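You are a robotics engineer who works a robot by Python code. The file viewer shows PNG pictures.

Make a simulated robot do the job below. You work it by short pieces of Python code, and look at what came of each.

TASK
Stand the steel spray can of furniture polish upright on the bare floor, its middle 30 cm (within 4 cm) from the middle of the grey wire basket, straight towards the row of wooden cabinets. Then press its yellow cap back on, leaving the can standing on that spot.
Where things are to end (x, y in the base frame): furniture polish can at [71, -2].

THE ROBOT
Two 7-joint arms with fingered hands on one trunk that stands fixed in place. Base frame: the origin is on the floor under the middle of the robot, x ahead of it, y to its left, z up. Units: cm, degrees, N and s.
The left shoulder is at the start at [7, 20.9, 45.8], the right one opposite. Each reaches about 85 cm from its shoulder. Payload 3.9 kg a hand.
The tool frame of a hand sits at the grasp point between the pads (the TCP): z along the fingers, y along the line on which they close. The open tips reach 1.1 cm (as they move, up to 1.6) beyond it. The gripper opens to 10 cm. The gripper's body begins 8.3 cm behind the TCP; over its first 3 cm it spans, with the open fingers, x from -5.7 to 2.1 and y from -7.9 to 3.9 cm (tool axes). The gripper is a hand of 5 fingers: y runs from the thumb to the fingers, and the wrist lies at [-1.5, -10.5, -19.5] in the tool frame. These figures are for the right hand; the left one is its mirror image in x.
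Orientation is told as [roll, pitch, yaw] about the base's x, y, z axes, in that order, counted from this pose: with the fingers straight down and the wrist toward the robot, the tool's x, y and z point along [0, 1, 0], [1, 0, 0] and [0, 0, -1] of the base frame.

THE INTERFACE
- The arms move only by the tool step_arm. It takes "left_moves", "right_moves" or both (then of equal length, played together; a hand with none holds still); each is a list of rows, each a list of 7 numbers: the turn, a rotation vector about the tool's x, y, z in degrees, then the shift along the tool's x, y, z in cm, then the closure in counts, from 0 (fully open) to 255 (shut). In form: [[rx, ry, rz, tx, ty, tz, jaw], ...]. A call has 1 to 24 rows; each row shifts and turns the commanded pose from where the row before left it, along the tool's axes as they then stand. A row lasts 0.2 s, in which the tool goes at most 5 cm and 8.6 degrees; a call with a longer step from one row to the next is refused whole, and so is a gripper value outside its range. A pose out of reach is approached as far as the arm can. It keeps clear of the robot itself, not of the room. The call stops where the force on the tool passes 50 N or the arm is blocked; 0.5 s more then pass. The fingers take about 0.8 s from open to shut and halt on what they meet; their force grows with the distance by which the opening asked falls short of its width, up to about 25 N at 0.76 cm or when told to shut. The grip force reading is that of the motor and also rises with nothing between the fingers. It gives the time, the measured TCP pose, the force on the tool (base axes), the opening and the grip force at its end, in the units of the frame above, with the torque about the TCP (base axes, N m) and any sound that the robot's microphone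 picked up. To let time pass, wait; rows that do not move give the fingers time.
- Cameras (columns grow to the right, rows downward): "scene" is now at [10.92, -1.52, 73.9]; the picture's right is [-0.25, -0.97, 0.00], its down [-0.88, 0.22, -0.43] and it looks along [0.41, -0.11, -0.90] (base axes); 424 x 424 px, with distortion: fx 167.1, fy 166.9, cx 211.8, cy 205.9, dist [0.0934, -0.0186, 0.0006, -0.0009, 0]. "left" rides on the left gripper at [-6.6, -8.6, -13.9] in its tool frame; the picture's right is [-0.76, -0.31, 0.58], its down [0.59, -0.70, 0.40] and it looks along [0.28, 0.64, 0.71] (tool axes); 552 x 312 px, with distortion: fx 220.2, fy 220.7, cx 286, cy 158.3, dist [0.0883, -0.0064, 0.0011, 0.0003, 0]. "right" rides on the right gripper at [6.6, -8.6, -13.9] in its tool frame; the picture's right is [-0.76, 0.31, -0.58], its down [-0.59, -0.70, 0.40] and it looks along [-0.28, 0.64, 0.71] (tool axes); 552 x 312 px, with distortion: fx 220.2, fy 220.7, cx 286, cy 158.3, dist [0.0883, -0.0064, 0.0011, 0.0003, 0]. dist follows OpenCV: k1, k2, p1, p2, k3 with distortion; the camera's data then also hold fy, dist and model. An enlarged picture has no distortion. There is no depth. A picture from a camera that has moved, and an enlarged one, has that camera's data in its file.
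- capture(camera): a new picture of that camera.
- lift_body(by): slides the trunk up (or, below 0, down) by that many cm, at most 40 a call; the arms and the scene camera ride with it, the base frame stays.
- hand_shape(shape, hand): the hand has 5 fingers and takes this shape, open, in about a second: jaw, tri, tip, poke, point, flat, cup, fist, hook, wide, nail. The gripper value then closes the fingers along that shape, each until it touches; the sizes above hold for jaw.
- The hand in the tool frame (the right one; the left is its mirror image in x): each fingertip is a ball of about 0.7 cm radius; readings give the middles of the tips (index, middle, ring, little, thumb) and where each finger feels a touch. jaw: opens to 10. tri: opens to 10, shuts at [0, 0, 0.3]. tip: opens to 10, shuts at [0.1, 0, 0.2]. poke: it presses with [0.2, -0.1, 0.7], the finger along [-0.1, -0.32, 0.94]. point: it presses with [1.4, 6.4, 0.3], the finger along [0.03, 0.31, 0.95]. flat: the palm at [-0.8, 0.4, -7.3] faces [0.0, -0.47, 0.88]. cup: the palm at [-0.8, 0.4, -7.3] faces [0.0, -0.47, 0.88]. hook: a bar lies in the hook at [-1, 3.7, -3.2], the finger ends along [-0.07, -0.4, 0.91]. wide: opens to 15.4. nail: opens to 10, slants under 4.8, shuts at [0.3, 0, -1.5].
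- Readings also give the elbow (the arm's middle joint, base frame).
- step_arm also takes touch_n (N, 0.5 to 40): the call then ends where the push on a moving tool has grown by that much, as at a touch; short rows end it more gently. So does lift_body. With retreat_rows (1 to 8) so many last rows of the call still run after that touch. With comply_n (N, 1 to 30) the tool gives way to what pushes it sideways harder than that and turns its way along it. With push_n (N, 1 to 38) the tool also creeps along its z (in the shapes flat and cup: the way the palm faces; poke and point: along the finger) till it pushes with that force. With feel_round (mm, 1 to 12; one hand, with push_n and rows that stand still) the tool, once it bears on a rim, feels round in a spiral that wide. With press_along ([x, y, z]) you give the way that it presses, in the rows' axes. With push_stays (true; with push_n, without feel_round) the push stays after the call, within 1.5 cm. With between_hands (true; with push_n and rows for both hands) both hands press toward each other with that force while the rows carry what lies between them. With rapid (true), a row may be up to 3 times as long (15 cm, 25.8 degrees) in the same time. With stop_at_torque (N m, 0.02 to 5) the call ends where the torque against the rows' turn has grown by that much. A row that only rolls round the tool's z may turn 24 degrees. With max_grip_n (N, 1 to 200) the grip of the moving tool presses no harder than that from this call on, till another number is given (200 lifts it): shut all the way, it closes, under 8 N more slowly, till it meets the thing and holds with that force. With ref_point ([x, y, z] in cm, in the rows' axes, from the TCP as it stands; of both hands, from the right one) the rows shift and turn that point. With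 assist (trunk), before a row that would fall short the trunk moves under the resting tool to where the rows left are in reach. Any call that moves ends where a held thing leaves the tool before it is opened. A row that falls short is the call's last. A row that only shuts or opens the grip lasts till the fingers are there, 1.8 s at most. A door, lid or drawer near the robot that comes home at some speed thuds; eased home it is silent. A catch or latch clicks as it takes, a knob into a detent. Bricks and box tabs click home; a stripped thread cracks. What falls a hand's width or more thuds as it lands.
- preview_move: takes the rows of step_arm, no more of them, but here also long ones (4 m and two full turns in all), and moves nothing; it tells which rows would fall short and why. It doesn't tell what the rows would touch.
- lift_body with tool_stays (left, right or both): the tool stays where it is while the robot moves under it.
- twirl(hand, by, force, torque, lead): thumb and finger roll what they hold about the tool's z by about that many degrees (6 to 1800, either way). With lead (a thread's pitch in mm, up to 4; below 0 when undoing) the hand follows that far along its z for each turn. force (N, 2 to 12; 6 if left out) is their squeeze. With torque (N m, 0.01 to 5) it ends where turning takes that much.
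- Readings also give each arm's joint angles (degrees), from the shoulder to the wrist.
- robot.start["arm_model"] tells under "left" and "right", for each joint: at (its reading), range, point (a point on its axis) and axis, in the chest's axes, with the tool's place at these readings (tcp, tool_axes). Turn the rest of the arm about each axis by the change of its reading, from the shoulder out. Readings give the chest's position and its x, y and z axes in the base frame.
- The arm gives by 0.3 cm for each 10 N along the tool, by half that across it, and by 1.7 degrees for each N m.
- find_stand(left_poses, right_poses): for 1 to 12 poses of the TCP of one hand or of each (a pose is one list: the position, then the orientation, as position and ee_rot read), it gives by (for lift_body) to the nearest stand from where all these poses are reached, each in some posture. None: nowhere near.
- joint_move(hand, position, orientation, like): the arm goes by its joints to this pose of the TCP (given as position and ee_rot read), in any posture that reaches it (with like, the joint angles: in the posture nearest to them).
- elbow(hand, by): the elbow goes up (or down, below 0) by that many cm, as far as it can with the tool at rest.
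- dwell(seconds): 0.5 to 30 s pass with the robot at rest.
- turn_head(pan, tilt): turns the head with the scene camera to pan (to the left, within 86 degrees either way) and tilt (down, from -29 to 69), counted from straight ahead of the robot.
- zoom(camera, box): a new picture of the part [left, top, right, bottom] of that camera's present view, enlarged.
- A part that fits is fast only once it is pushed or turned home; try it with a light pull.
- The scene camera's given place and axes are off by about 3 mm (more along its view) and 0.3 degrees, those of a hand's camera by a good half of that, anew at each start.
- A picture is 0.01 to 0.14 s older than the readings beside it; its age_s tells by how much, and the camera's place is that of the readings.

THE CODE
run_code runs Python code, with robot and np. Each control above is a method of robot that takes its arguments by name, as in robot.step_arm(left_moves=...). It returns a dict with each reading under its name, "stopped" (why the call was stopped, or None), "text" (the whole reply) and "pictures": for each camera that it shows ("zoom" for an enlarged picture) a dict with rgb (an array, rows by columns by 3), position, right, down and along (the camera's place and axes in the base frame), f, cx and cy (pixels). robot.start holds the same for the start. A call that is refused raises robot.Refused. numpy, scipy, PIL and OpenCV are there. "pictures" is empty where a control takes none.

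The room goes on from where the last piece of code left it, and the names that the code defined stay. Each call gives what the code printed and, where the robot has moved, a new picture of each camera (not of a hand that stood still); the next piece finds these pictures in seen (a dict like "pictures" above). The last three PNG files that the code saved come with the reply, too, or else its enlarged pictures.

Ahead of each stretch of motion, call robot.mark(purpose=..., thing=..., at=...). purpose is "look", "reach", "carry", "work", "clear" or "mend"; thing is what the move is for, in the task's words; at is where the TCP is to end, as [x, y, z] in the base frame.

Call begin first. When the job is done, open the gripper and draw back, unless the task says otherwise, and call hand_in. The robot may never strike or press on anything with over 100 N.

Request:
begin()

```text
The code runs in /workdir/runs/start0.
clock: 0.0
left_position: [52.54, 28.76, 42.33]
left_ee_rot: [0.0, -0.1, 1.6]
left_contact_force: [0.9, 0.2, 0.3]
left_torque: [0.0, 0.01, 0.03]
left_grip_width: 9.99
left_finger_force: 0.0
left_shape: jaw
left_fingertips: [[-0.59, 5.48, 0.02], [1.11, 5.6, 0.34], [2.82, 5.8, 0.05], [4.24, 5.36, -2.09], [-0.01, -5.89, 0.32]]
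left_joint angles: [157.3, 69.9, 41.9, 113.2, 67.8, 81.7, -163.2]
left_elbow: [13.62, 47.34, 55.91]
right_position: [57.49, -16.66, 32.83]
right_ee_rot: [-0.2, -0.1, 1.5]
right_contact_force: [0.3, 0.0, 0.7]
right_torque: [0.02, 0.02, 0.03]
right_grip_width: 9.99
right_finger_force: 0.1
right_shape: jaw
right_fingertips: [[0.62, 5.51, 0.01], [-1.15, 5.72, 0.45], [-2.77, 5.64, 0.08], [-4.34, 5.32, -2.1], [-0.04, -5.86, 0.31]]
right_joint angles: [160.0, 3.0, 5.7, 110.6, -20.3, -15.8, 27.0]
right_elbow: [19.77, -22.09, 72.15]
trunk travel left (down, up): [-10.0, 74.0]
chest position: [0.04, 0.03, 45.85]
chest axes: [[1.0, 0.0, 0.0], [0.0, 1.0, 0.0], [0.0, 0.0, 1.0]]
head pan, tilt: [-14.4, 64.7]
at 0 s; pictures: scene, right, left
```

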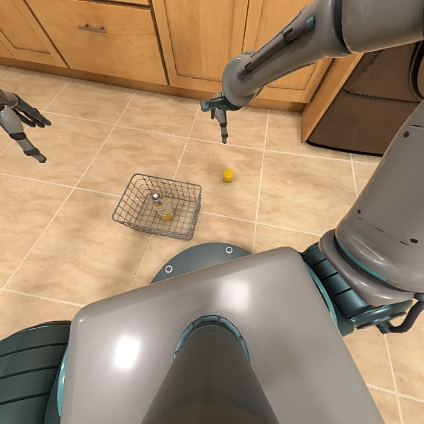

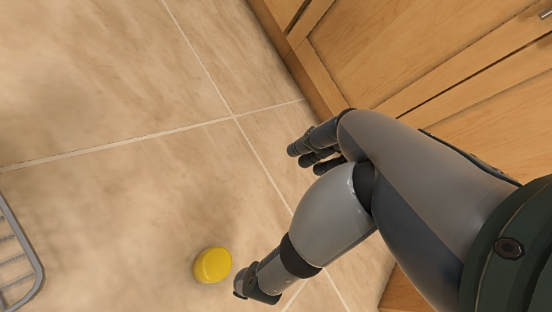

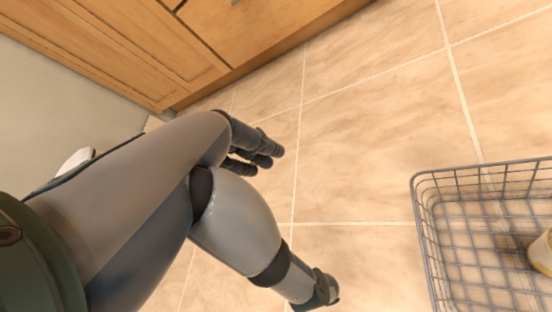

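```python
import numpy as np, cv2
from PIL import Image
print(robot.start.keys())
for k,v in robot.start['pictures'].items():
    print(k,{a:b for a,b in v.items() if a!='rgb'})
print(robot.start['arm_model'])
z1=robot.zoom(camera='scene',box=[105,155,215,265])
print(z1['text'])
print({a:b for a,b in z1['pictures']['zoom'].items() if a!='rgb'})
z2=robot.zoom(camera='scene',box=[195,140,265,210])
z3=robot.zoom(camera='right',box=[167,220,257,310])
```

```text
dict_keys(['stopped', 'text', 'clock', 'left_position', 'left_ee_rot', 'left_contact_force', 'left_torque', 'left_grip_width', 'left_finger_force', 'left_shape', 'left_fingertips', 'left_joint angles', 'left_elbow', 'right_position', 'right_ee_rot', 'right_contact_force', 'right_torque', 'right_grip_width', 'right_finger_force', 'right_shape', 'right_fingertips', 'right_joint angles', 'right_elbow', 'trunk travel left (down, up)', 'chest position', 'chest axes', 'head pan, tilt', 'pictures', 'arm_model'])
scene {'position': array([10.92, -1.52, 73.9 ]), 'right': array([-0.2488, -0.9685,  0.    ]), 'down': array([-0.8753,  0.2249, -0.428 ]), 'along': array([ 0.4146, -0.1065, -0.9038]), 'f': 167.1, 'cx': 211.8, 'cy': 205.9, 'fy': 166.9, 'dist': array([ 0.0934, -0.0186,  0.0006, -0.0009,  0.    ]), 'model': 'radial', 'age_s': 0.048}
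right {'position': array([ 48.81, -10.21,  46.94]), 'right': array([ 0.3237, -0.7489,  0.5783]), 'down': array([-0.6876, -0.606 , -0.3999]), 'along': array([ 0.6499, -0.2682, -0.7111]), 'f': 220.2, 'cx': 286.0, 'cy': 158.3, 'fy': 220.7, 'dist': array([ 0.0883, -0.0064,  0.0011,  0.0003,  0.    ]), 'model': 'radial', 'age_s': 0.045}
left {'position': array([44.19, 21.9 , 56.28]), 'right': array([-0.2861, -0.7648, -0.5772]), 'down': array([-0.7184,  0.5699, -0.3989]), 'along': array([ 0.6341,  0.3005, -0.7125]), 'f': 220.2, 'cx': 286.0, 'cy': 158.3, 'fy': 220.7, 'dist': array([ 0.0883, -0.0064,  0.0011,  0.0003,  0.    ]), 'model': 'radial', 'age_s': 0.04}
{'left': {'at': [157.28, 69.86, 41.95, 113.21, 67.79, 81.69, -163.21], 'range': [[-66.0, 170.0], [-23.0, 147.0], [-147.0, 147.0], [2.0, 144.0], [-164.0, 164.0], [-164.0, 164.0], [-172.0, 172.0]], 'point': [[7.0, 13.95, 0.0], [7.0, 20.87, 0.0], [8.15, 28.99, 2.75], [13.59, 47.24, 10.02], [23.67, 43.27, 12.76], [42.02, 29.95, 16.04], [45.32, 30.03, 11.64]], 'axis': [[0.0, -1.0, 0.0], [-0.9224, 0.0, 0.3862], [-0.133, -0.9389, -0.3176], [0.3469, 0.2561, -0.9023], [-0.8009, 0.5815, -0.1429], [-0.1228, 0.8261, 0.55], [-0.6015, -0.0157, 0.7987]], 'slides': [False, False, False, False, False, False, False], 'tcp': [52.57, 28.72, -3.46], 'tool_axes': [[-0.0262, 0.9997, -0.0001], [0.9997, 0.0262, -0.0001], [-0.0001, -0.0001, -1.0]]}, 'right': {'at': [159.97, 2.98, 5.72, 110.58, -20.27, -15.81, 27.01], 'range': [[-66.0, 170.0], [-23.0, 147.0], [-147.0, 147.0], [2.0, 144.0], [-164.0, 164.0], [-164.0, 164.0], [-172.0, 172.0]], 'point': [[7.0, -13.95, 0.0], [7.0, -20.87, 0.0], [9.96, -21.32, 8.11], [19.63, -22.08, 26.04], [29.72, -20.91, 21.35], [47.05, -18.36, 6.59], [50.37, -18.28, 2.2]], 'axis': [[0.0, -1.0, 0.0], [0.9395, 0.0, -0.3425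], [0.342, -0.052, 0.9383], [-0.076, 0.9937, 0.0828], [0.7567, 0.1115, -0.6442], [0.635, -0.7555, -0.1614], [0.6025, 0.0148, -0.7979]], 'slides': [False, False, False, False, False, False, False], 'tcp': [57.55, -16.61, -12.89], 'tool_axes': [[-0.0258, 0.9997, -0.0009], [0.9997, 0.0258, 0.0011], [0.0012, -0.0009, -1.0]]}}
3.89 times; it has an f, cx and cy of its own
{'position': array([10.92, -1.52, 73.9 ]), 'right': array([-0.2488, -0.9685,  0.    ]), 'down': array([-0.8753,  0.2249, -0.428 ]), 'along': array([ 0.4146, -0.1065, -0.9038]), 'f': 649.7, 'cx': 406.4, 'cy': 196.4, 'age_s': 0.048}
at 0 s; pictures: 002_zoom.png, 003_zoom.png, 004_zoom.png
```

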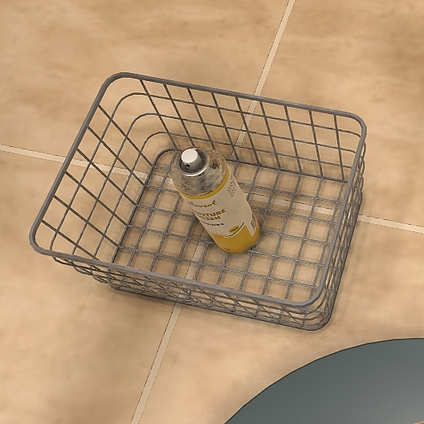

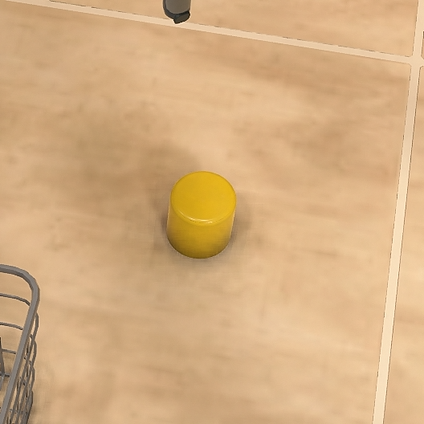

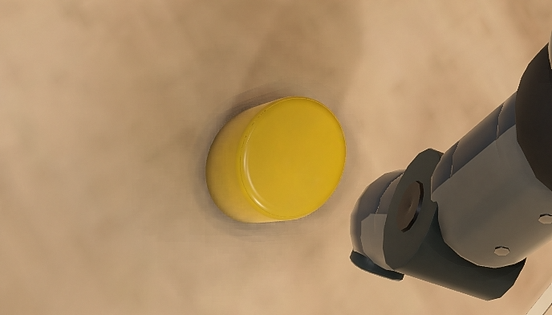

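```python
def ray(p,u,v):
    if 'dist' in p and p.get('dist') is not None:
        K=np.array([[p['f'],0,p['cx']],[0,p.get('fy',p['f']),p['cy']],[0,0,1]])
        x,y=cv2.undistortPoints(np.array([[[u,v]]],float),K,np.array(p['dist'],float))[0,0]
    else:
        x=(u-p['cx'])/p['f'];y=(v-p['cy'])/p['f']
    d=np.array(p['along'])+x*np.array(p['right'])+y*np.array(p['down'])
    return np.array(p['position'],float),d/np.linalg.norm(d)
def atz(p,u,v,z):
    o,d=ray(p,u,v); return o+d*(z-o[2])/d[2]
def proj(p,P):
    P=np.atleast_2d(np.array(P,float))-p['position']
    c=np.stack([P@p['right'],P@p['down'],P@p['along']],1)
    x=c[:,0]/c[:,2];y=c[:,1]/c[:,2]
    if p.get('dist') is not None:
        k1,k2,p1,p2,k3=p['dist'];r2=x*x+y*y
        s=1+k1*r2+k2*r2*r2+k3*r2**3
        x,y=x*s+2*p1*x*y+p2*(r2+2*x*x),y*s+p1*(r2+2*y*y)+2*p2*x*y
    return np.stack([p['f']*x+p['cx'],p.get('fy',p['f'])*y+p['cy']],1)
def tri(rays):
    A=np.zeros((3,3));b=np.zeros(3)
    for o,d in rays:
        M=np.eye(3)-np.outer(d,d);A+=M;b+=M@o
    X=np.linalg.solve(A,b)
    return X,[float(np.linalg.norm(np.cross(X-o,d))) for o,d in rays]
def save(p,name,s=2,marks=None):
    im=cv2.resize(p['rgb'],None,fx=s,fy=s,interpolation=cv2.INTER_CUBIC)
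    if marks is not None:
        for u,v in marks: cv2.circle(im,(int(round((u+.5)*s)),int(round((v+.5)*s))),1,(255,0,0),-1)
    Image.fromarray(im).save(name)
Z1=z1['pictures']['zoom'];Z2=z2['pictures']['zoom'];Z3=z3['pictures']['zoom']
Z4=robot.zoom(camera='scene',box=[138,182,184,228])['pictures']['zoom']
Z5=robot.zoom(camera='left',box=[392,150,552,312])['pictures']['zoom']
save(Z4,'a.png',2);save(Z5,'b.png',2);save(Z1,'c.png',2)
print(Z5['rgb'].shape)
```

```text
(315, 552, 3)
at 0 s; pictures: a.png, b.png, c.png
```

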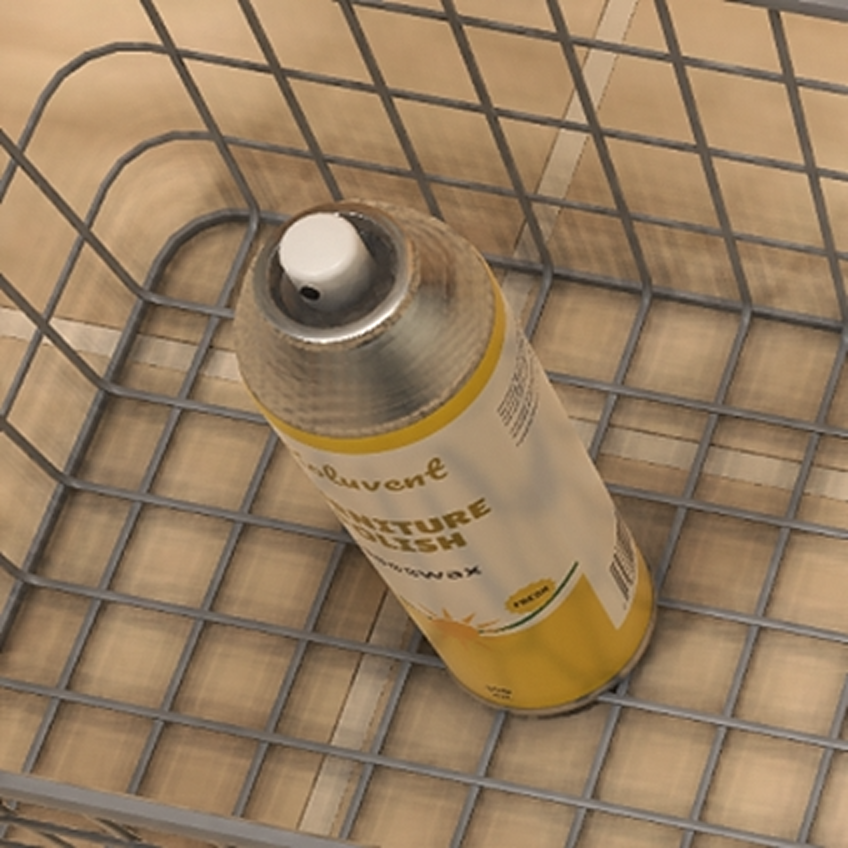

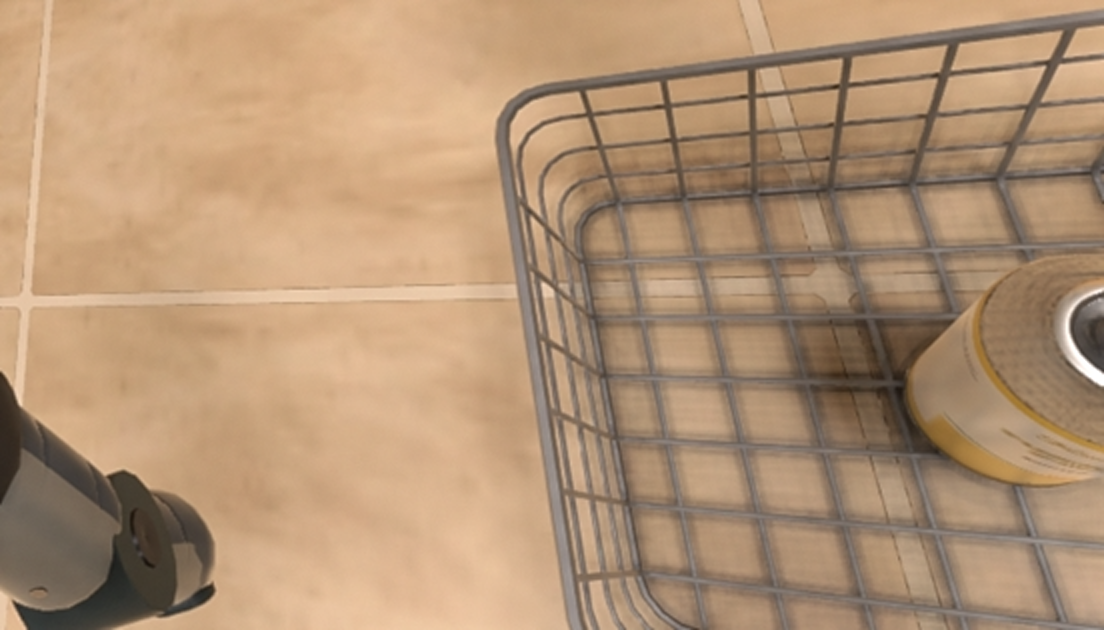

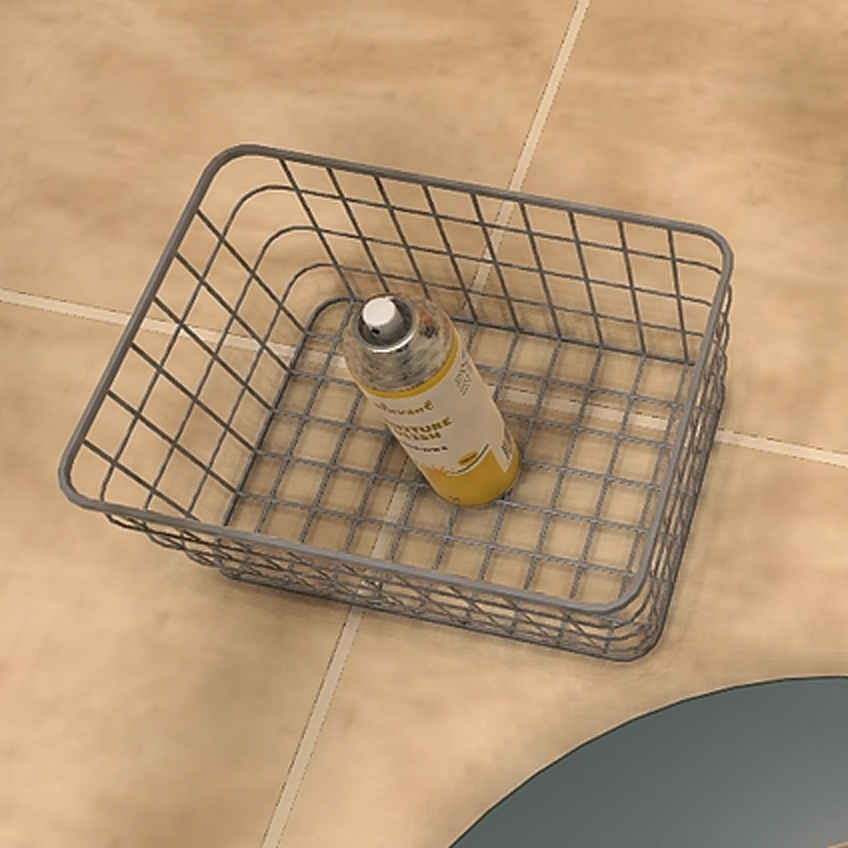

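```python
from scipy.optimize import least_squares
def h(pts,s=2): return [((u+.5)/s-.5,(v+.5)/s-.5) for u,v in pts]
def cres(p,pts,c,r,z):
    return [np.linalg.norm(atz(p,u,v,z)[:2]-c)-r for u,v in pts]
bot=h([(500,710),(540,717),(600,700),(640,660),(656,610)])
sh=h([(268,412),(300,432),(360,441),(420,427),(470,390),(497,330),(490,280),(235,330)])
cup=h([(250,280),(330,345),(415,265),(340,203),(275,326),(390,322)])
botL=h([(905,390),(920,435),(960,468)])
shL=h([(980,340),(995,382),(1040,418),(1100,442),(990,295),(1040,260),(1090,255)])
cupL=h([(1055,330),(1070,368),(1100,385),(1070,295)])
def f(x):
    c=x[:2]
    return np.concatenate([cres(Z4,bot,c,x[2],0.6),cres(Z4,sh,c,x[2],x[3]),cres(Z4,cup,c,x[4],x[5]),cres(Z5,botL,c,x[2],0.6),cres(Z5,shL,c,x[2],x[3]),cres(Z5,cupL,c,x[4],x[5])])
s=least_squares(f,[41,-2,2.6,17,1.6,19]);print(s.x.round(2),s.fun.round(2))
for z in (18,19,20,21,22): print(z,atz(Z4,*h([(319,246)])[0],z).round(2))
# basket
for nm,pts,z in (('bottom',[(335,298),(700,370),(640,660),(220,575)],0.3),):
    print([atz(Z1,u,v,z).round(1) for u,v in h(pts)])
for z in (10,11,12,13,14):
    print(z,[atz(Z1,u,v,z).round(1)[:2] for u,v in h([(228,152),(724,238),(628,604),(66,495)])], atz(Z5,*h([(512,102)])[0],z).round(1))
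# cap
top2=[(202,171),(236,197),(202,223),(170,197)]
b2=[(168,232),(180,251),(200,258),(222,251),(234,232)]
top3=[(295,97),(345,150),(280,220),(240,165)]
b3=[(206,175),(215,205),(240,221),(215,140)]
def g(x):
    c=x[:2]
    return np.concatenate([cres(Z2,top2,c,x[2],x[3]),cres(Z2,b2,c,x[2],0),cres(Z3,top3,c,x[2],x[3]),cres(Z3,b3,c,x[2],0)])
s2=least_squares(g,[55,-20,2.6,5]);print(s2.x.round(2),s2.fun.round(2))
S0=robot.start['pictures']['scene']
for u,v in [(100,82),(135,90),(200,100),(265,107),(300,113),(305,143),(380,157),(0,65)]: print((u,v),atz(S0,u,v,0).round(1))
```

```text
[44.79 10.84  2.7  16.91  1.62 19.12] [ 0.04  0.02 -0.02 -0.07 -0.07  0.06  0.06  0.06  0.09  0.08 -0.02 -0.12
  0.07  0.13  0.07 -0.08 -0.05  0.04  0.06 -0.   -0.01 -0.05 -0.03  0.03
 -0.11 -0.26  0.01  0.12  0.12 -0.06  0.01 -0.13 -0.  ]
18 [46.15 11.4  18.  ]
19 [45.52 11.17 19.  ]
20 [44.89 10.94 20.  ]
21 [44.26 10.71 21.  ]
22 [43.63 10.48 22.  ]
[array([59. , 18.2,  0.3]), array([48. , -3.7,  0.3]), array([30.8,  3.6,  0.3]), array([41.9, 26.5,  0.3])]
10 [array([64.3, 20.8]), array([51.1, -6.5]), array([31.2,  3. ]), array([44.3, 30.4])] [62.3 18.1 10. ]
11 [array([63.5, 20.5]), array([50.5, -6.4]), array([30.8,  2.9]), array([43.7, 29.9])] [62.  18.2 11. ]
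12 [array([62.7, 20.1]), array([49.9, -6.4]), array([30.5,  2.8]), array([43.2, 29.4])] [61.6 18.3 12. ]
13 [array([61.8, 19.8]), array([49.2, -6.3]), array([30.2,  2.7]), array([42.7, 28.9])] [61.2 18.4 13. ]
14 [array([61. , 19.4]), array([48.6, -6.2]), array([29.9,  2.7]), array([42.2, 28.4])] [60.8 18.4 14. ]
[ 57.99 -22.54   2.67   5.2 ] [-0.01 -0.3  -0.04  0.39  0.25 -0.01 -0.12 -0.19  0.15 -0.22  0.06  0.25
 -0.21 -0.1   0.12  0.25 -0.26]
(100, 82) [154.7  40.3   0. ]
(135, 90) [142.   18.4   0. ]
(200, 100) [122.8 -22.2   0. ]
(265, 107) [105.1 -61.4   0. ]
(300, 113) [ 93.6 -80.    0. ]
(305, 143) [ 70.2 -71.8   0. ]
(380, 157) [  50.4 -103.     0. ]
(0, 65) [185.3 104.1   0. ]
at 0 s; pictures: none, as the robot has not moved
```

```python
from scipy.spatial.transform import Rotation as Rot, Slerp
from scipy.interpolate import CubicSpline
R0=np.array([[0,1,0],[1,0,0],[0,0,-1]],float).T
def Rof(rpy): return Rot.from_euler('xyz',rpy,degrees=True).as_matrix()@R0
state=dict(robot.start)
def upd(r,show=True):
    state.update({k:v for k,v in r.items() if k!='pictures'})
    if show: print(r['text'])
    return r
def pose(hand): return np.array(state[hand+'_position'],float),Rof(state[hand+'_ee_rot'])
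def torows(p0,Ra,poses,jaws):
    rows=[];p,R=p0,Ra
    for (q,Q),j in zip(poses,jaws):
        rv=Rot.from_matrix(R.T@Q).as_rotvec(degrees=True);t=R.T@(q-p)
        rows.append([*map(float,rv),*map(float,t),float(j)]);p,R=q,Q
    return rows
def curve(pts,blend=6,N=400):
    pts=[np.array(p,float) for p in pts];out=[pts[0]]
    for i in range(1,len(pts)-1):
        a,b,c=pts[i-1],pts[i],pts[i+1]
        bl=blend[i-1] if hasattr(blend,'__len__') else blend
        la,lc=np.linalg.norm(b-a),np.linalg.norm(c-b)
        d1=min(bl,la*(1 if i==1 else .5));d2=min(bl,lc*(1 if i==len(pts)-2 else .5))
        A=b+(a-b)/la*d1;C=b+(c-b)/lc*d2
        for t in np.linspace(0,1,30): out.append((1-t)**2*A+2*t*(1-t)*b+t*t*C)
    out.append(pts[-1]);out=np.array(out)
    s=np.r_[0,np.cumsum(np.linalg.norm(np.diff(out,axis=0),axis=1)+1e-9)]
    return lambda f: np.array([np.interp(f*s[-1],s,out[:,k]) for k in range(3)]), s[-1]
def prof(n,ri=2,ro=3):
    w=np.array([min(1,(i+1)/(ri+1),(n-i)/(ro+1)) for i in range(n)]);return np.cumsum(w)/w.sum()
def path(p0,Ra,pts,rpy,j0,j1,v=4.0,blend=6,ri=2,ro=3,rspan=(0,1),n=None):
    c,L=curve([p0]+list(pts),blend);Rb=Rof(rpy)
    ang=np.degrees(Rot.from_matrix(Ra.T@Rb).magnitude())
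    if n is None:
        for n in range(1,60):
            f=prof(n,ri,ro);m=np.diff(np.r_[0,f]).max()
            if m*L<=v and m*ang/(rspan[1]-rspan[0])<=7.5: break
    f=prof(n,ri,ro);sl=Slerp([0,1],Rot.from_matrix([Ra,Rb]))
    fr=np.clip((f-rspan[0])/(rspan[1]-rspan[0]),0,1)
    poses=[(c(a),sl(b).as_matrix()) for a,b in zip(f,fr)]
    return torows(p0,Ra,poses,j0+(j1-j0)*f),poses
p,R=pose('left')
r1,ps=path(p,R,[(44.8,10.8,32),(44.8,10.8,25)],(0,0,-22),0,0,rspan=(0,.85))
print(len(r1));print(robot.preview_move(left_moves=r1)['text'])
# whole way, coarse
W=[((44.8,10.8,25),-22),((44.8,10.8,15),-22),((44.8,10.8,32),-22),((53,6.8,32),-22),((62,2.5,32),-22),((71.3,-2,26),-22),((71.3,-2,14.4),-22),((71.3,-2,27),-22),((62,16,32),-22)]
rr=torows(p,R,[(np.array(a,float),Rof((0,0,y))) for a,y in W],[0]*len(W))
print(robot.preview_move(left_moves=rr)['text'])
print(robot.find_stand(left_poses=[[*a,0,0,y] for a,y in W])['text'])
print(robot.find_stand(right_poses=[[58,-22.5,3.5,0,0,10],[71.3,-2,28,0,0,15],[71.3,-2,19,0,0,15]])['text'])
```

```text
10
every row is in reach
left fingertips at the last pose, as now bent (base frame): [[49.6, 8.1, 25.1], [50.5, 9.6, 24.7], [51.2, 11.2, 25.0], [51.4, 12.7, 27.1], [39.4, 13.0, 24.8]]
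every row is in reach
left fingertips at the last pose, as now bent (base frame): [[66.9, 13.3, 32.0], [67.7, 14.8, 31.6], [68.4, 16.3, 32.0], [68.6, 17.9, 34.1], [56.6, 18.1, 31.7]]
by: 0.0
by: 0.0
at 0 s; pictures: scene
```

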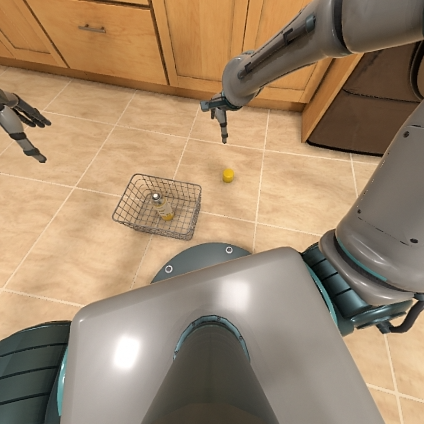

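```python
robot.mark(purpose='reach',thing='furniture polish can',at=[44.8,10.8,14.5])
upd(robot.hand_shape(shape='tri',hand='left'))
p,R=pose('left')
r1,ps=path(p,R,[(44.8,10.8,32),(44.8,10.8,25)],(0,0,-22),0,0,rspan=(0,.85))
r=upd(robot.step_arm(left_moves=r1))
```

```text
clock: 0.9
left_position: [52.54, 28.76, 42.33]
left_ee_rot: [0.0, -0.1, 1.6]
left_contact_force: [0.6, 0.6, -0.3]
left_torque: [-0.02, 0.02, 0.0]
left_grip_width: 9.99
left_finger_force: 0.0
left_shape: tri
left_fingertips: [[-0.91, 5.48, -0.05], [0.89, 5.71, 0.42], [2.42, -1.45, -3.4], [3.51, -1.23, -4.12], [-0.01, -5.89, 0.32]]
left_joint angles: [157.3, 69.9, 41.9, 113.2, 67.8, 81.7, -163.2]
left_elbow: [13.62, 47.34, 55.91]
right_position: [57.49, -16.66, 32.84]
right_ee_rot: [-0.2, -0.1, 1.5]
right_contact_force: [-0.1, 0.4, 0.3]
right_torque: [0.02, 0.02, 0.0]
right_grip_width: 9.99
right_finger_force: 0.0
right_shape: jaw
right_fingertips: [[0.62, 5.51, 0.01], [-1.15, 5.72, 0.45], [-2.77, 5.64, 0.08], [-4.34, 5.32, -2.1], [-0.04, -5.86, 0.31]]
right_joint angles: [160.0, 3.0, 5.7, 110.6, -20.3, -15.8, 27.0]
right_elbow: [19.77, -22.09, 72.15]
trunk travel left (down, up): [-10.0, 74.0]
chest position: [0.04, 0.03, 45.85]
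chest axes: [[1.0, 0.0, 0.0], [0.0, 1.0, 0.0], [0.0, 0.0, 1.0]]
head pan, tilt: [-14.4, 64.7]
clock: 3.4
left_position: [44.64, 10.42, 25.01]
left_ee_rot: [-0.2, 0.2, -22.3]
left_contact_force: [0.8, -0.3, 0.2]
left_torque: [0.02, -0.03, 0.01]
left_grip_width: 9.99
left_finger_force: 0.1
left_shape: tri
left_fingertips: [[-0.91, 5.48, -0.05], [0.89, 5.71, 0.42], [2.43, -1.69, -4.09], [3.33, -1.58, -4.91], [-0.01, -5.89, 0.32]]
left_joint angles: [134.8, 56.9, 42.0, 136.4, 50.4, 54.2, -128.8]
left_elbow: [20.95, 44.26, 56.52]
right_position: [57.49, -16.66, 32.84]
right_ee_rot: [-0.2, -0.1, 1.5]
right_contact_force: [-0.4, 0.5, -0.6]
right_torque: [-0.02, 0.01, 0.01]
right_grip_width: 9.99
right_finger_force: 0.1
right_shape: jaw
right_fingertips: [[0.62, 5.51, 0.01], [-1.15, 5.72, 0.45], [-2.77, 5.64, 0.08], [-4.34, 5.32, -2.1], [-0.04, -5.86, 0.31]]
right_joint angles: [160.0, 3.0, 5.7, 110.6, -20.3, -15.8, 27.0]
right_elbow: [19.77, -22.09, 72.15]
left joints allow a turn about the tool's z of: [20.0, -330.0]
trunk travel left (down, up): [-10.0, 74.0]
chest position: [0.04, 0.03, 45.85]
chest axes: [[1.0, 0.0, 0.0], [0.0, 1.0, 0.0], [0.0, 0.0, 1.0]]
head pan, tilt: [-14.4, 64.7]
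at 3 s; pictures: scene, left
```

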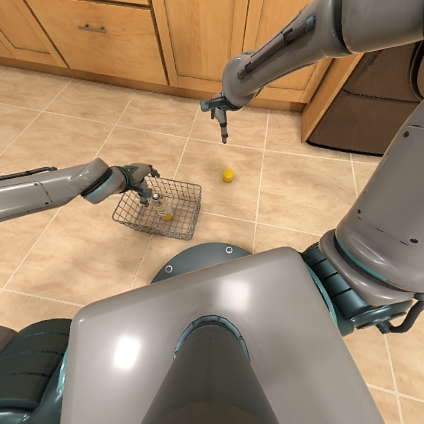

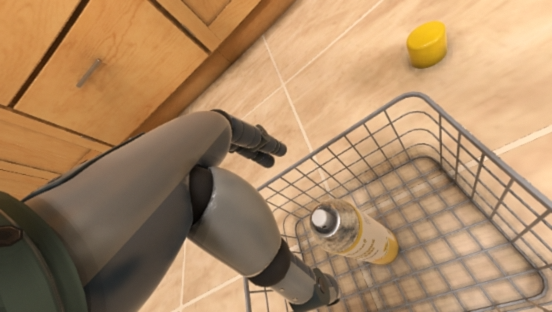

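```python
L1=seen['left'];S1=seen['scene']
Z6=robot.zoom(camera='left',box=[270,175,430,285])['pictures']['zoom']
Z7=robot.zoom(camera='scene',box=[115,150,185,220])['pictures']['zoom']
Z8=robot.zoom(camera='left',box=[382,5,472,85])['pictures']['zoom']
def circ(c,r,z,n=60):
    a=np.linspace(0,2*np.pi,n,endpoint=False);return np.stack([c[0]+r*np.cos(a),c[1]+r*np.sin(a),np.full(n,z)],1)
c=(44.79,10.84)
save(Z6,'a.png',2,np.vstack([proj(Z6,circ(c,2.68,.6)),proj(Z6,circ(c,2.68,16.9)),proj(Z6,circ(c,1.62,19.1)),proj(Z6,circ(c,.65,20.2,20))]))
save(Z7,'b.png',2)
save(Z8,'c.png',2,np.vstack([proj(Z8,circ((58,-22.54),2.67,0)),proj(Z8,circ((58,-22.54),2.67,5.2))]))
```

```text
at 3 s; pictures: a.png, b.png, c.png
```

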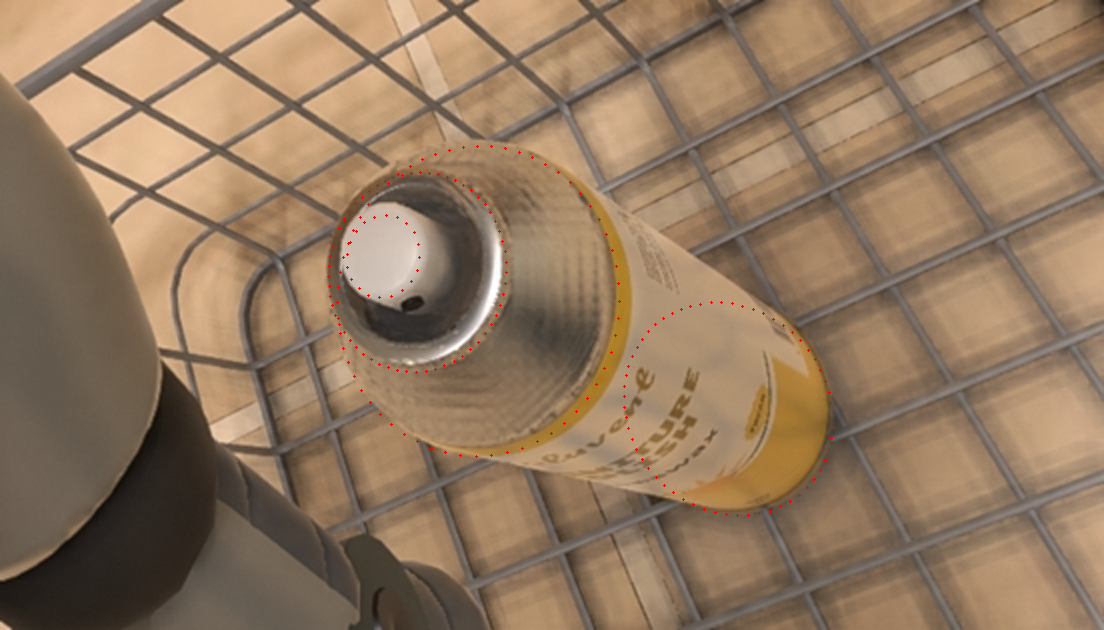

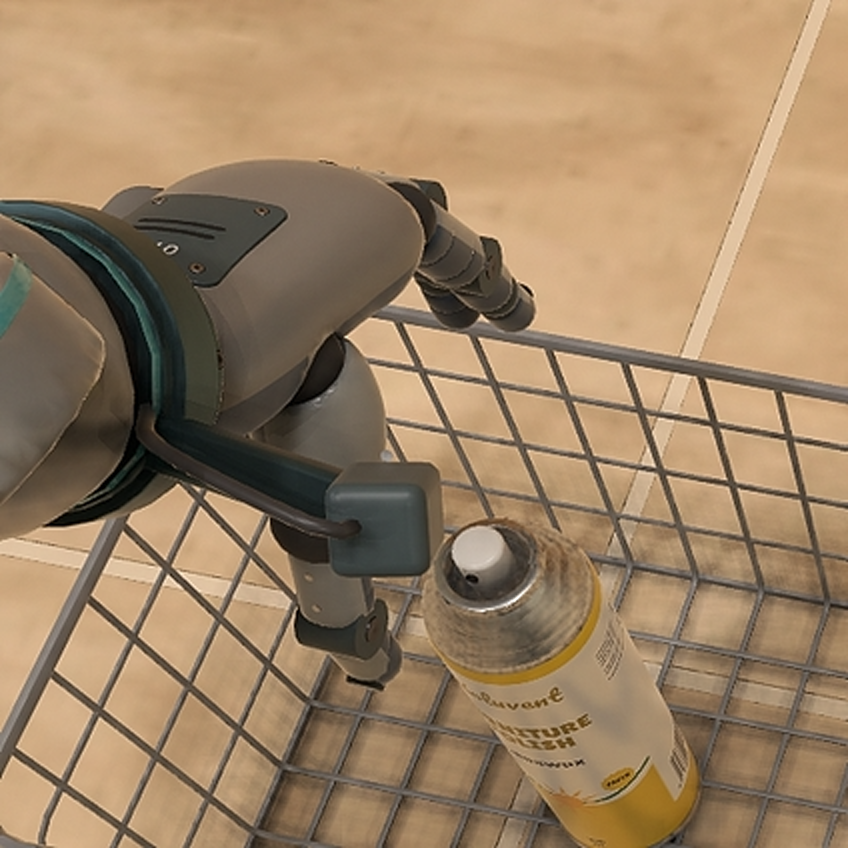

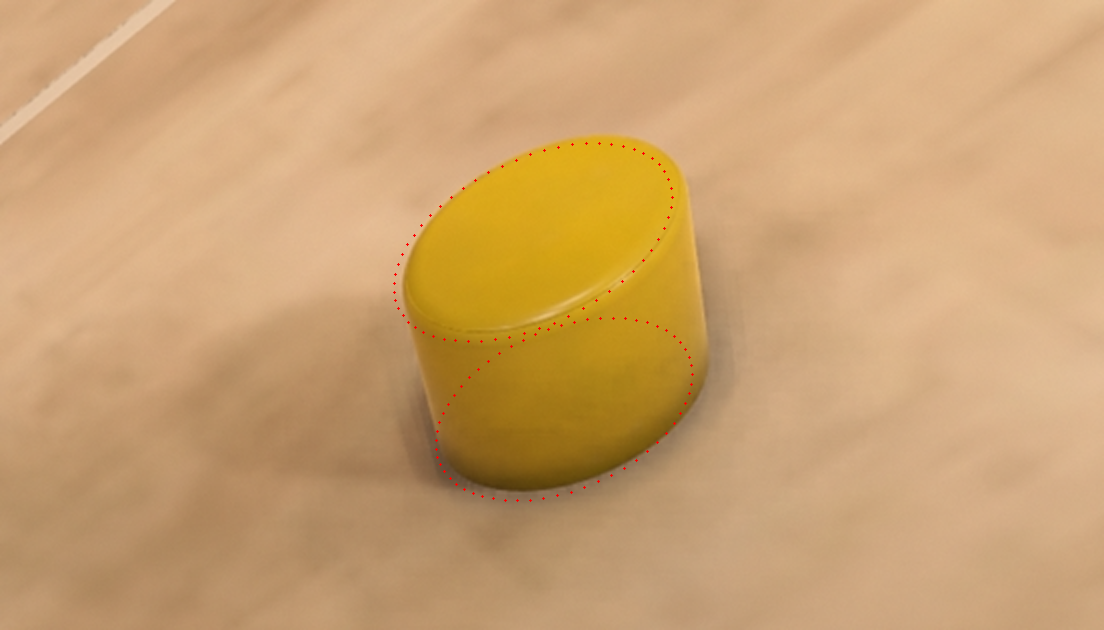

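```python
def camoff(hand,pic,st):
    R=Rof(st[hand+'_ee_rot']);return R.T@(pic['position']-np.array(st[hand+'_position'])), R.T@np.stack([pic['right'],pic['down'],pic['along']],1)
OFF={hd:camoff(hd,robot.start['pictures'][hd],robot.start) for hd in ('left','right')}
def tcp_from_cam(hand,pic):
    o,M=OFF[hand];C=np.stack([pic['right'],pic['down'],pic['along']],1);R=C@np.linalg.inv(M)
    return (pic['position']-R@o).round(2),Rot.from_matrix(R@R0.T).as_euler('xyz',degrees=True).round(2)
print(tcp_from_cam('left',L1),tcp_from_cam('left',Z8))
cc=robot.capture(camera='left');print(cc['text']);print(tcp_from_cam('left',cc['pictures']['left']))
print(robot.preview_move(left_moves=[[0,0,0,0,0,0,0]])['text'])
```

```text
(array([44.81, 10.62, 25.04]), array([ -0.21,   0.17, -22.08])) (array([44.81, 10.62, 25.04]), array([ -0.21,   0.17, -22.08]))
taken
(array([44.81, 10.62, 25.04]), array([ -0.21,   0.17, -22.08]))
every row is in reach
left fingertips at the last pose, as now bent (base frame): [[49.5, 7.9, 25.1], [50.4, 9.5, 24.7], [44.1, 13.6, 29.2], [44.5, 14.4, 29.9], [39.4, 13.0, 24.8]]
at 3 s; pictures: scene
```

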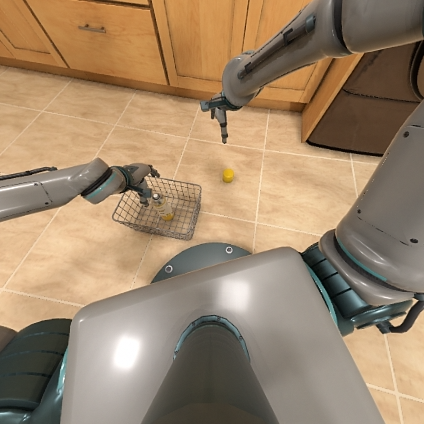

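```python
cmd={'left':(np.array([44.8,10.8,25.]),Rof((0,0,-22))),'right':pose('right')}
def brief(r,hand):
    for k,v in r.items():
        if k.startswith(hand) or k in('stopped','clock','chest position') or 'sound' in k or 'heard' in k: print(' ',k,v)
    extra=[l for l in r['text'].split('\n') if not l.startswith(('left_','right_','trunk','chest','head','clock'))]
    print('  extra',extra)
def go(hand,pts,rpy,j0,j1,kw={},tail=[],**k):
    p,R=cmd[hand];rows,ps=path(p,R,pts,rpy,j0,j1,**k)
    r=upd(robot.step_arm(**{hand+'_moves':rows+tail},**kw),False);brief(r,hand)
    cmd[hand]=ps[-1] if not r['stopped'] else pose(hand)
    return r
r=go('left',[(44.83,10.9,16.1)],(0,0,-22),0,60,v=2.0,ri=1,ro=3)
if not r['stopped'] and 'touch' not in r['text']:
    r=upd(robot.step_arm(left_moves=[[0,0,0,0,0,0,255]],max_grip_n=18),False);brief(r,'left')
```

```text
stopped None
  clock 5.2
  left_position [44.79, 10.85, 16.27]
  left_ee_rot [-0.2, 0.2, -22.2]
  left_contact_force [-0.5, -0.8, 0.0]
  left_torque [0.0, 0.02, -0.03]
  left_grip_width 7.69
  left_finger_force 0.0
  left_shape tri
  left_fingertips [[-0.88, 4.45, 0.29], [0.9, 4.51, 0.27], [2.24, -1.68, -3.99], [3.21, -1.63, -4.84], [0.01, -4.54, 0.27]]
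  left_joint angles [119.4, 53.8, 39.4, 132.6, 29.3, 49.6, -114.5]
  left_elbow [24.35, 43.08, 52.96]
  left joints allow a turn about the tool's z of [30.0, -340.0]
  chest position [0.03, 0.07, 45.95]
  extra ["left joints allow a turn about the tool's z of: [30.0, -340.0]"]
  stopped None
  clock 6.7
  left_position [44.8, 10.84, 16.32]
  left_ee_rot [-0.2, 0.2, -22.2]
  left_contact_force [0.7, -1.3, 0.0]
  left_mean force [0.3, 0.11, 0.39]
  left_torque [-0.05, -0.02, -0.03]
  left_grip_width 5.05
  left_finger_force 17.7
  left_shape tri
  left_fingertips [[-0.87, 3.07, 0.36], [0.92, 3.18, 0.33], [2.3, -1.68, -4.35], [3.29, -1.62, -5.16], [-0.03, -3.46, 0.28]]
  left_touch [[-0.74, 2.54, 0.3], [0.64, 2.61, 0.4], None, None, [0.0, -2.94, 0.27]]
  left_joint angles [119.4, 53.8, 39.4, 132.7, 29.4, 49.6, -114.5]
  left_elbow [24.35, 43.08, 52.96]
  left joints allow a turn about the tool's z of [30.0, -340.0]
  chest position [0.03, 0.07, 45.95]
  extra ["left joints allow a turn about the tool's z of: [30.0, -340.0]"]
at 7 s; pictures: scene, left
```

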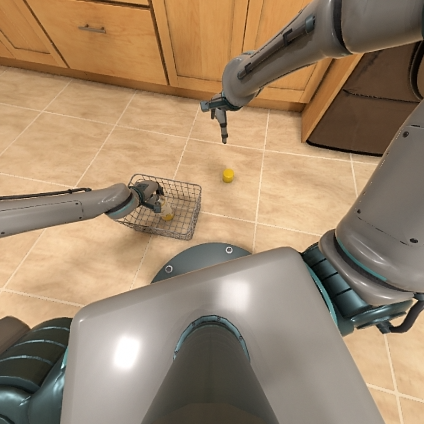

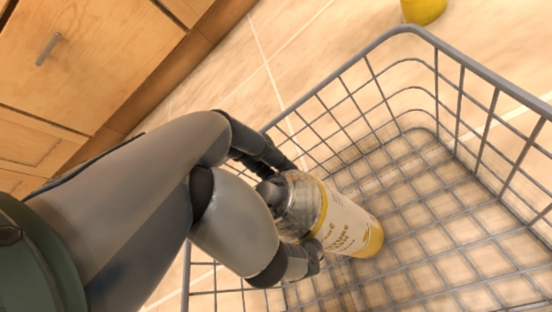

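```python
Z9=robot.zoom(camera='left',box=[240,155,420,275])['pictures']['zoom']
save(Z9,'a.png',2,np.vstack([proj(Z9,circ(c,2.68,.6)),proj(Z9,circ(c,2.68,16.9))]))
R0p=robot.start['pictures']['right']
Z10=robot.zoom(camera='right',box=[60,40,300,200])['pictures']['zoom']
save(Z10,'b.png',2,proj(Z10,circ((71.2,-2),2.68,0)))
p,R=cmd['left']
carry=[(44.83,10.9,34),(71.3,-2.0,34),(71.3,-2.0,17.2)]
rows,ps=path(p,R,carry,(0,0,-22),255,255,v=3.6,blend=[5.5,10])
print(len(rows));print(np.array([q for q,_ in ps]).round(1))
print(robot.preview_move(left_moves=rows)['text'])
```

```text
19
[[44.8 10.9 17.3]
 [44.8 10.9 19.6]
 [44.8 10.9 23.2]
 [44.8 10.9 26.7]
 [45.  10.8 30.2]
 [46.6 10.  33.1]
 [49.7  8.5 34. ]
 [52.8  7.  34. ]
 [56.   5.4 34. ]
 [59.2  3.9 34. ]
 [62.4  2.4 34. ]
 [65.5  0.8 33.6]
 [68.4 -0.6 32.1]
 [70.4 -1.5 29.4]
 [71.2 -1.9 26. ]
 [71.3 -2.  22.5]
 [71.3 -2.  19.9]
 [71.3 -2.  18.1]
 [71.3 -2.  17.2]]
every row is in reach
left fingertips at the last pose, as now bent (base frame): [[73.7, -4.1, 16.8], [74.4, -2.4, 16.8], [70.5, 0.7, 21.5], [71.0, 1.6, 22.3], [68.0, -0.7, 16.9]]
at 7 s; pictures: scene, a.png, b.png
```

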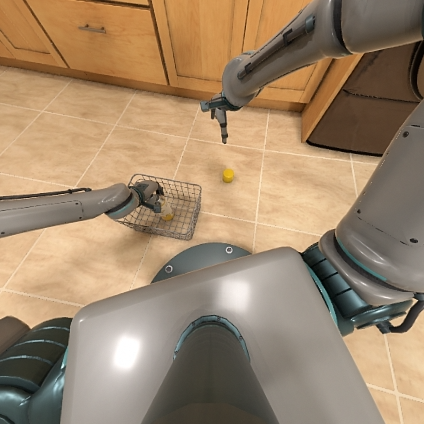

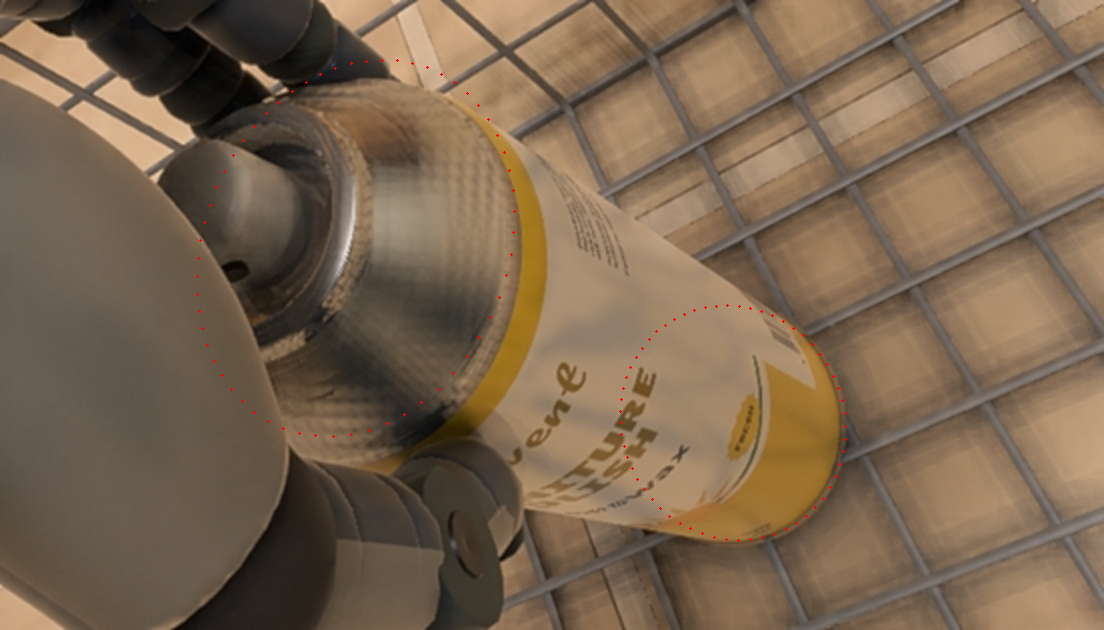

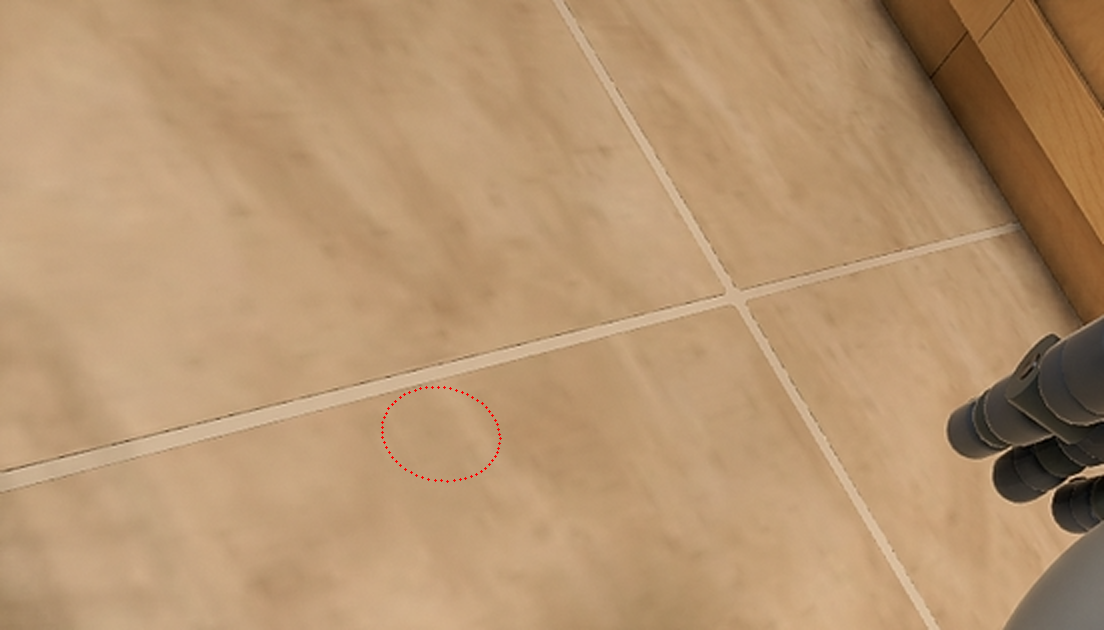

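```python
robot.mark(purpose='carry',thing='furniture polish can',at=[71.4,-2.0,15.6])
r=go('left',[(44.83,10.9,34),(71.4,-2.0,34),(71.4,-2.0,17.0)],(0,0,-22),255,255,v=3.4,blend=[5.5,10],ri=3,ro=3)
```

```text
stopped stopped in row 14 (left hand): the held thing left the tool; the commanded pose is now the measured one
  clock 10.0
  left_position [63.08, 1.89, 34.04]
  left_ee_rot [-0.2, 0.6, -22.2]
  left_contact_force [1.0, 0.2, -0.5]
  left_torque [0.01, 0.0, 0.01]
  left_grip_width 1.28
  left_finger_force 0.1
  left_shape tri
  left_fingertips [[-0.9, 1.54, 0.41], [0.84, 1.44, 0.43], [2.44, -1.72, -4.12], [3.48, -1.64, -4.87], [0.0, -1.35, 0.26]]
  left_joint angles [122.6, 25.5, 58.8, 86.8, 84.3, 54.5, -156.0]
  left_elbow [30.99, 30.9, 59.16]
  left joints allow a turn about the tool's z of [10.0, -110.0]
  chest position [0.05, 0.07, 45.97]
  heard thud
  extra ["left joints allow a turn about the tool's z of: [10.0, -110.0]", 'heard: thud', 'stopped in row 14 (left hand): the held thing left the tool; the commanded pose is now the measured one']
at 10 s; pictures: scene, left
```

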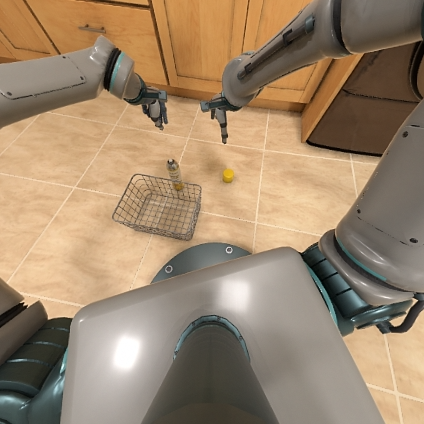

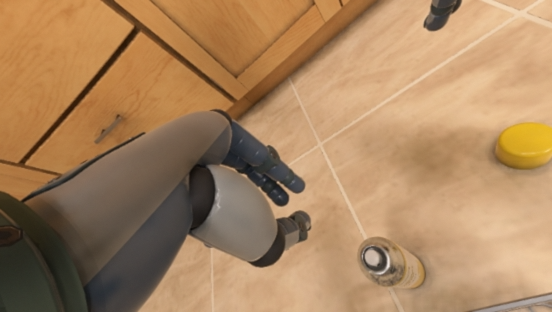

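```python
print(state['left_position'],state['left_ee_rot'])
print(tcp_from_cam('left',seen['left']))
Za=robot.zoom(camera='left',box=[335,222,455,302])['pictures']['zoom']
Zb=robot.zoom(camera='scene',box=[105,135,215,245])['pictures']['zoom']
Rr=robot.capture(camera='right')['pictures']['right']
save(Za,'a.png',2)
bk=np.array([atz(Z1,u,v,13) for u,v in h([(228,152),(724,238),(628,604),(66,495)])])
save(Zb,'b.png',2,proj(Zb,bk));save(Rr,'c.png',2)
print(proj(Zb,bk)*2)
```

```text
[63.08, 1.89, 34.04] [-0.2, 0.6, -22.2]
(array([62.94,  1.77, 34.02]), array([ -0.37,   0.47, -22.03]))
[[227.61339816 303.72857133]
 [723.68803057 389.75359289]
 [627.69623369 755.86329331]
 [ 65.69857297 646.86922849]]
at 10 s; pictures: a.png, b.png, c.png
```

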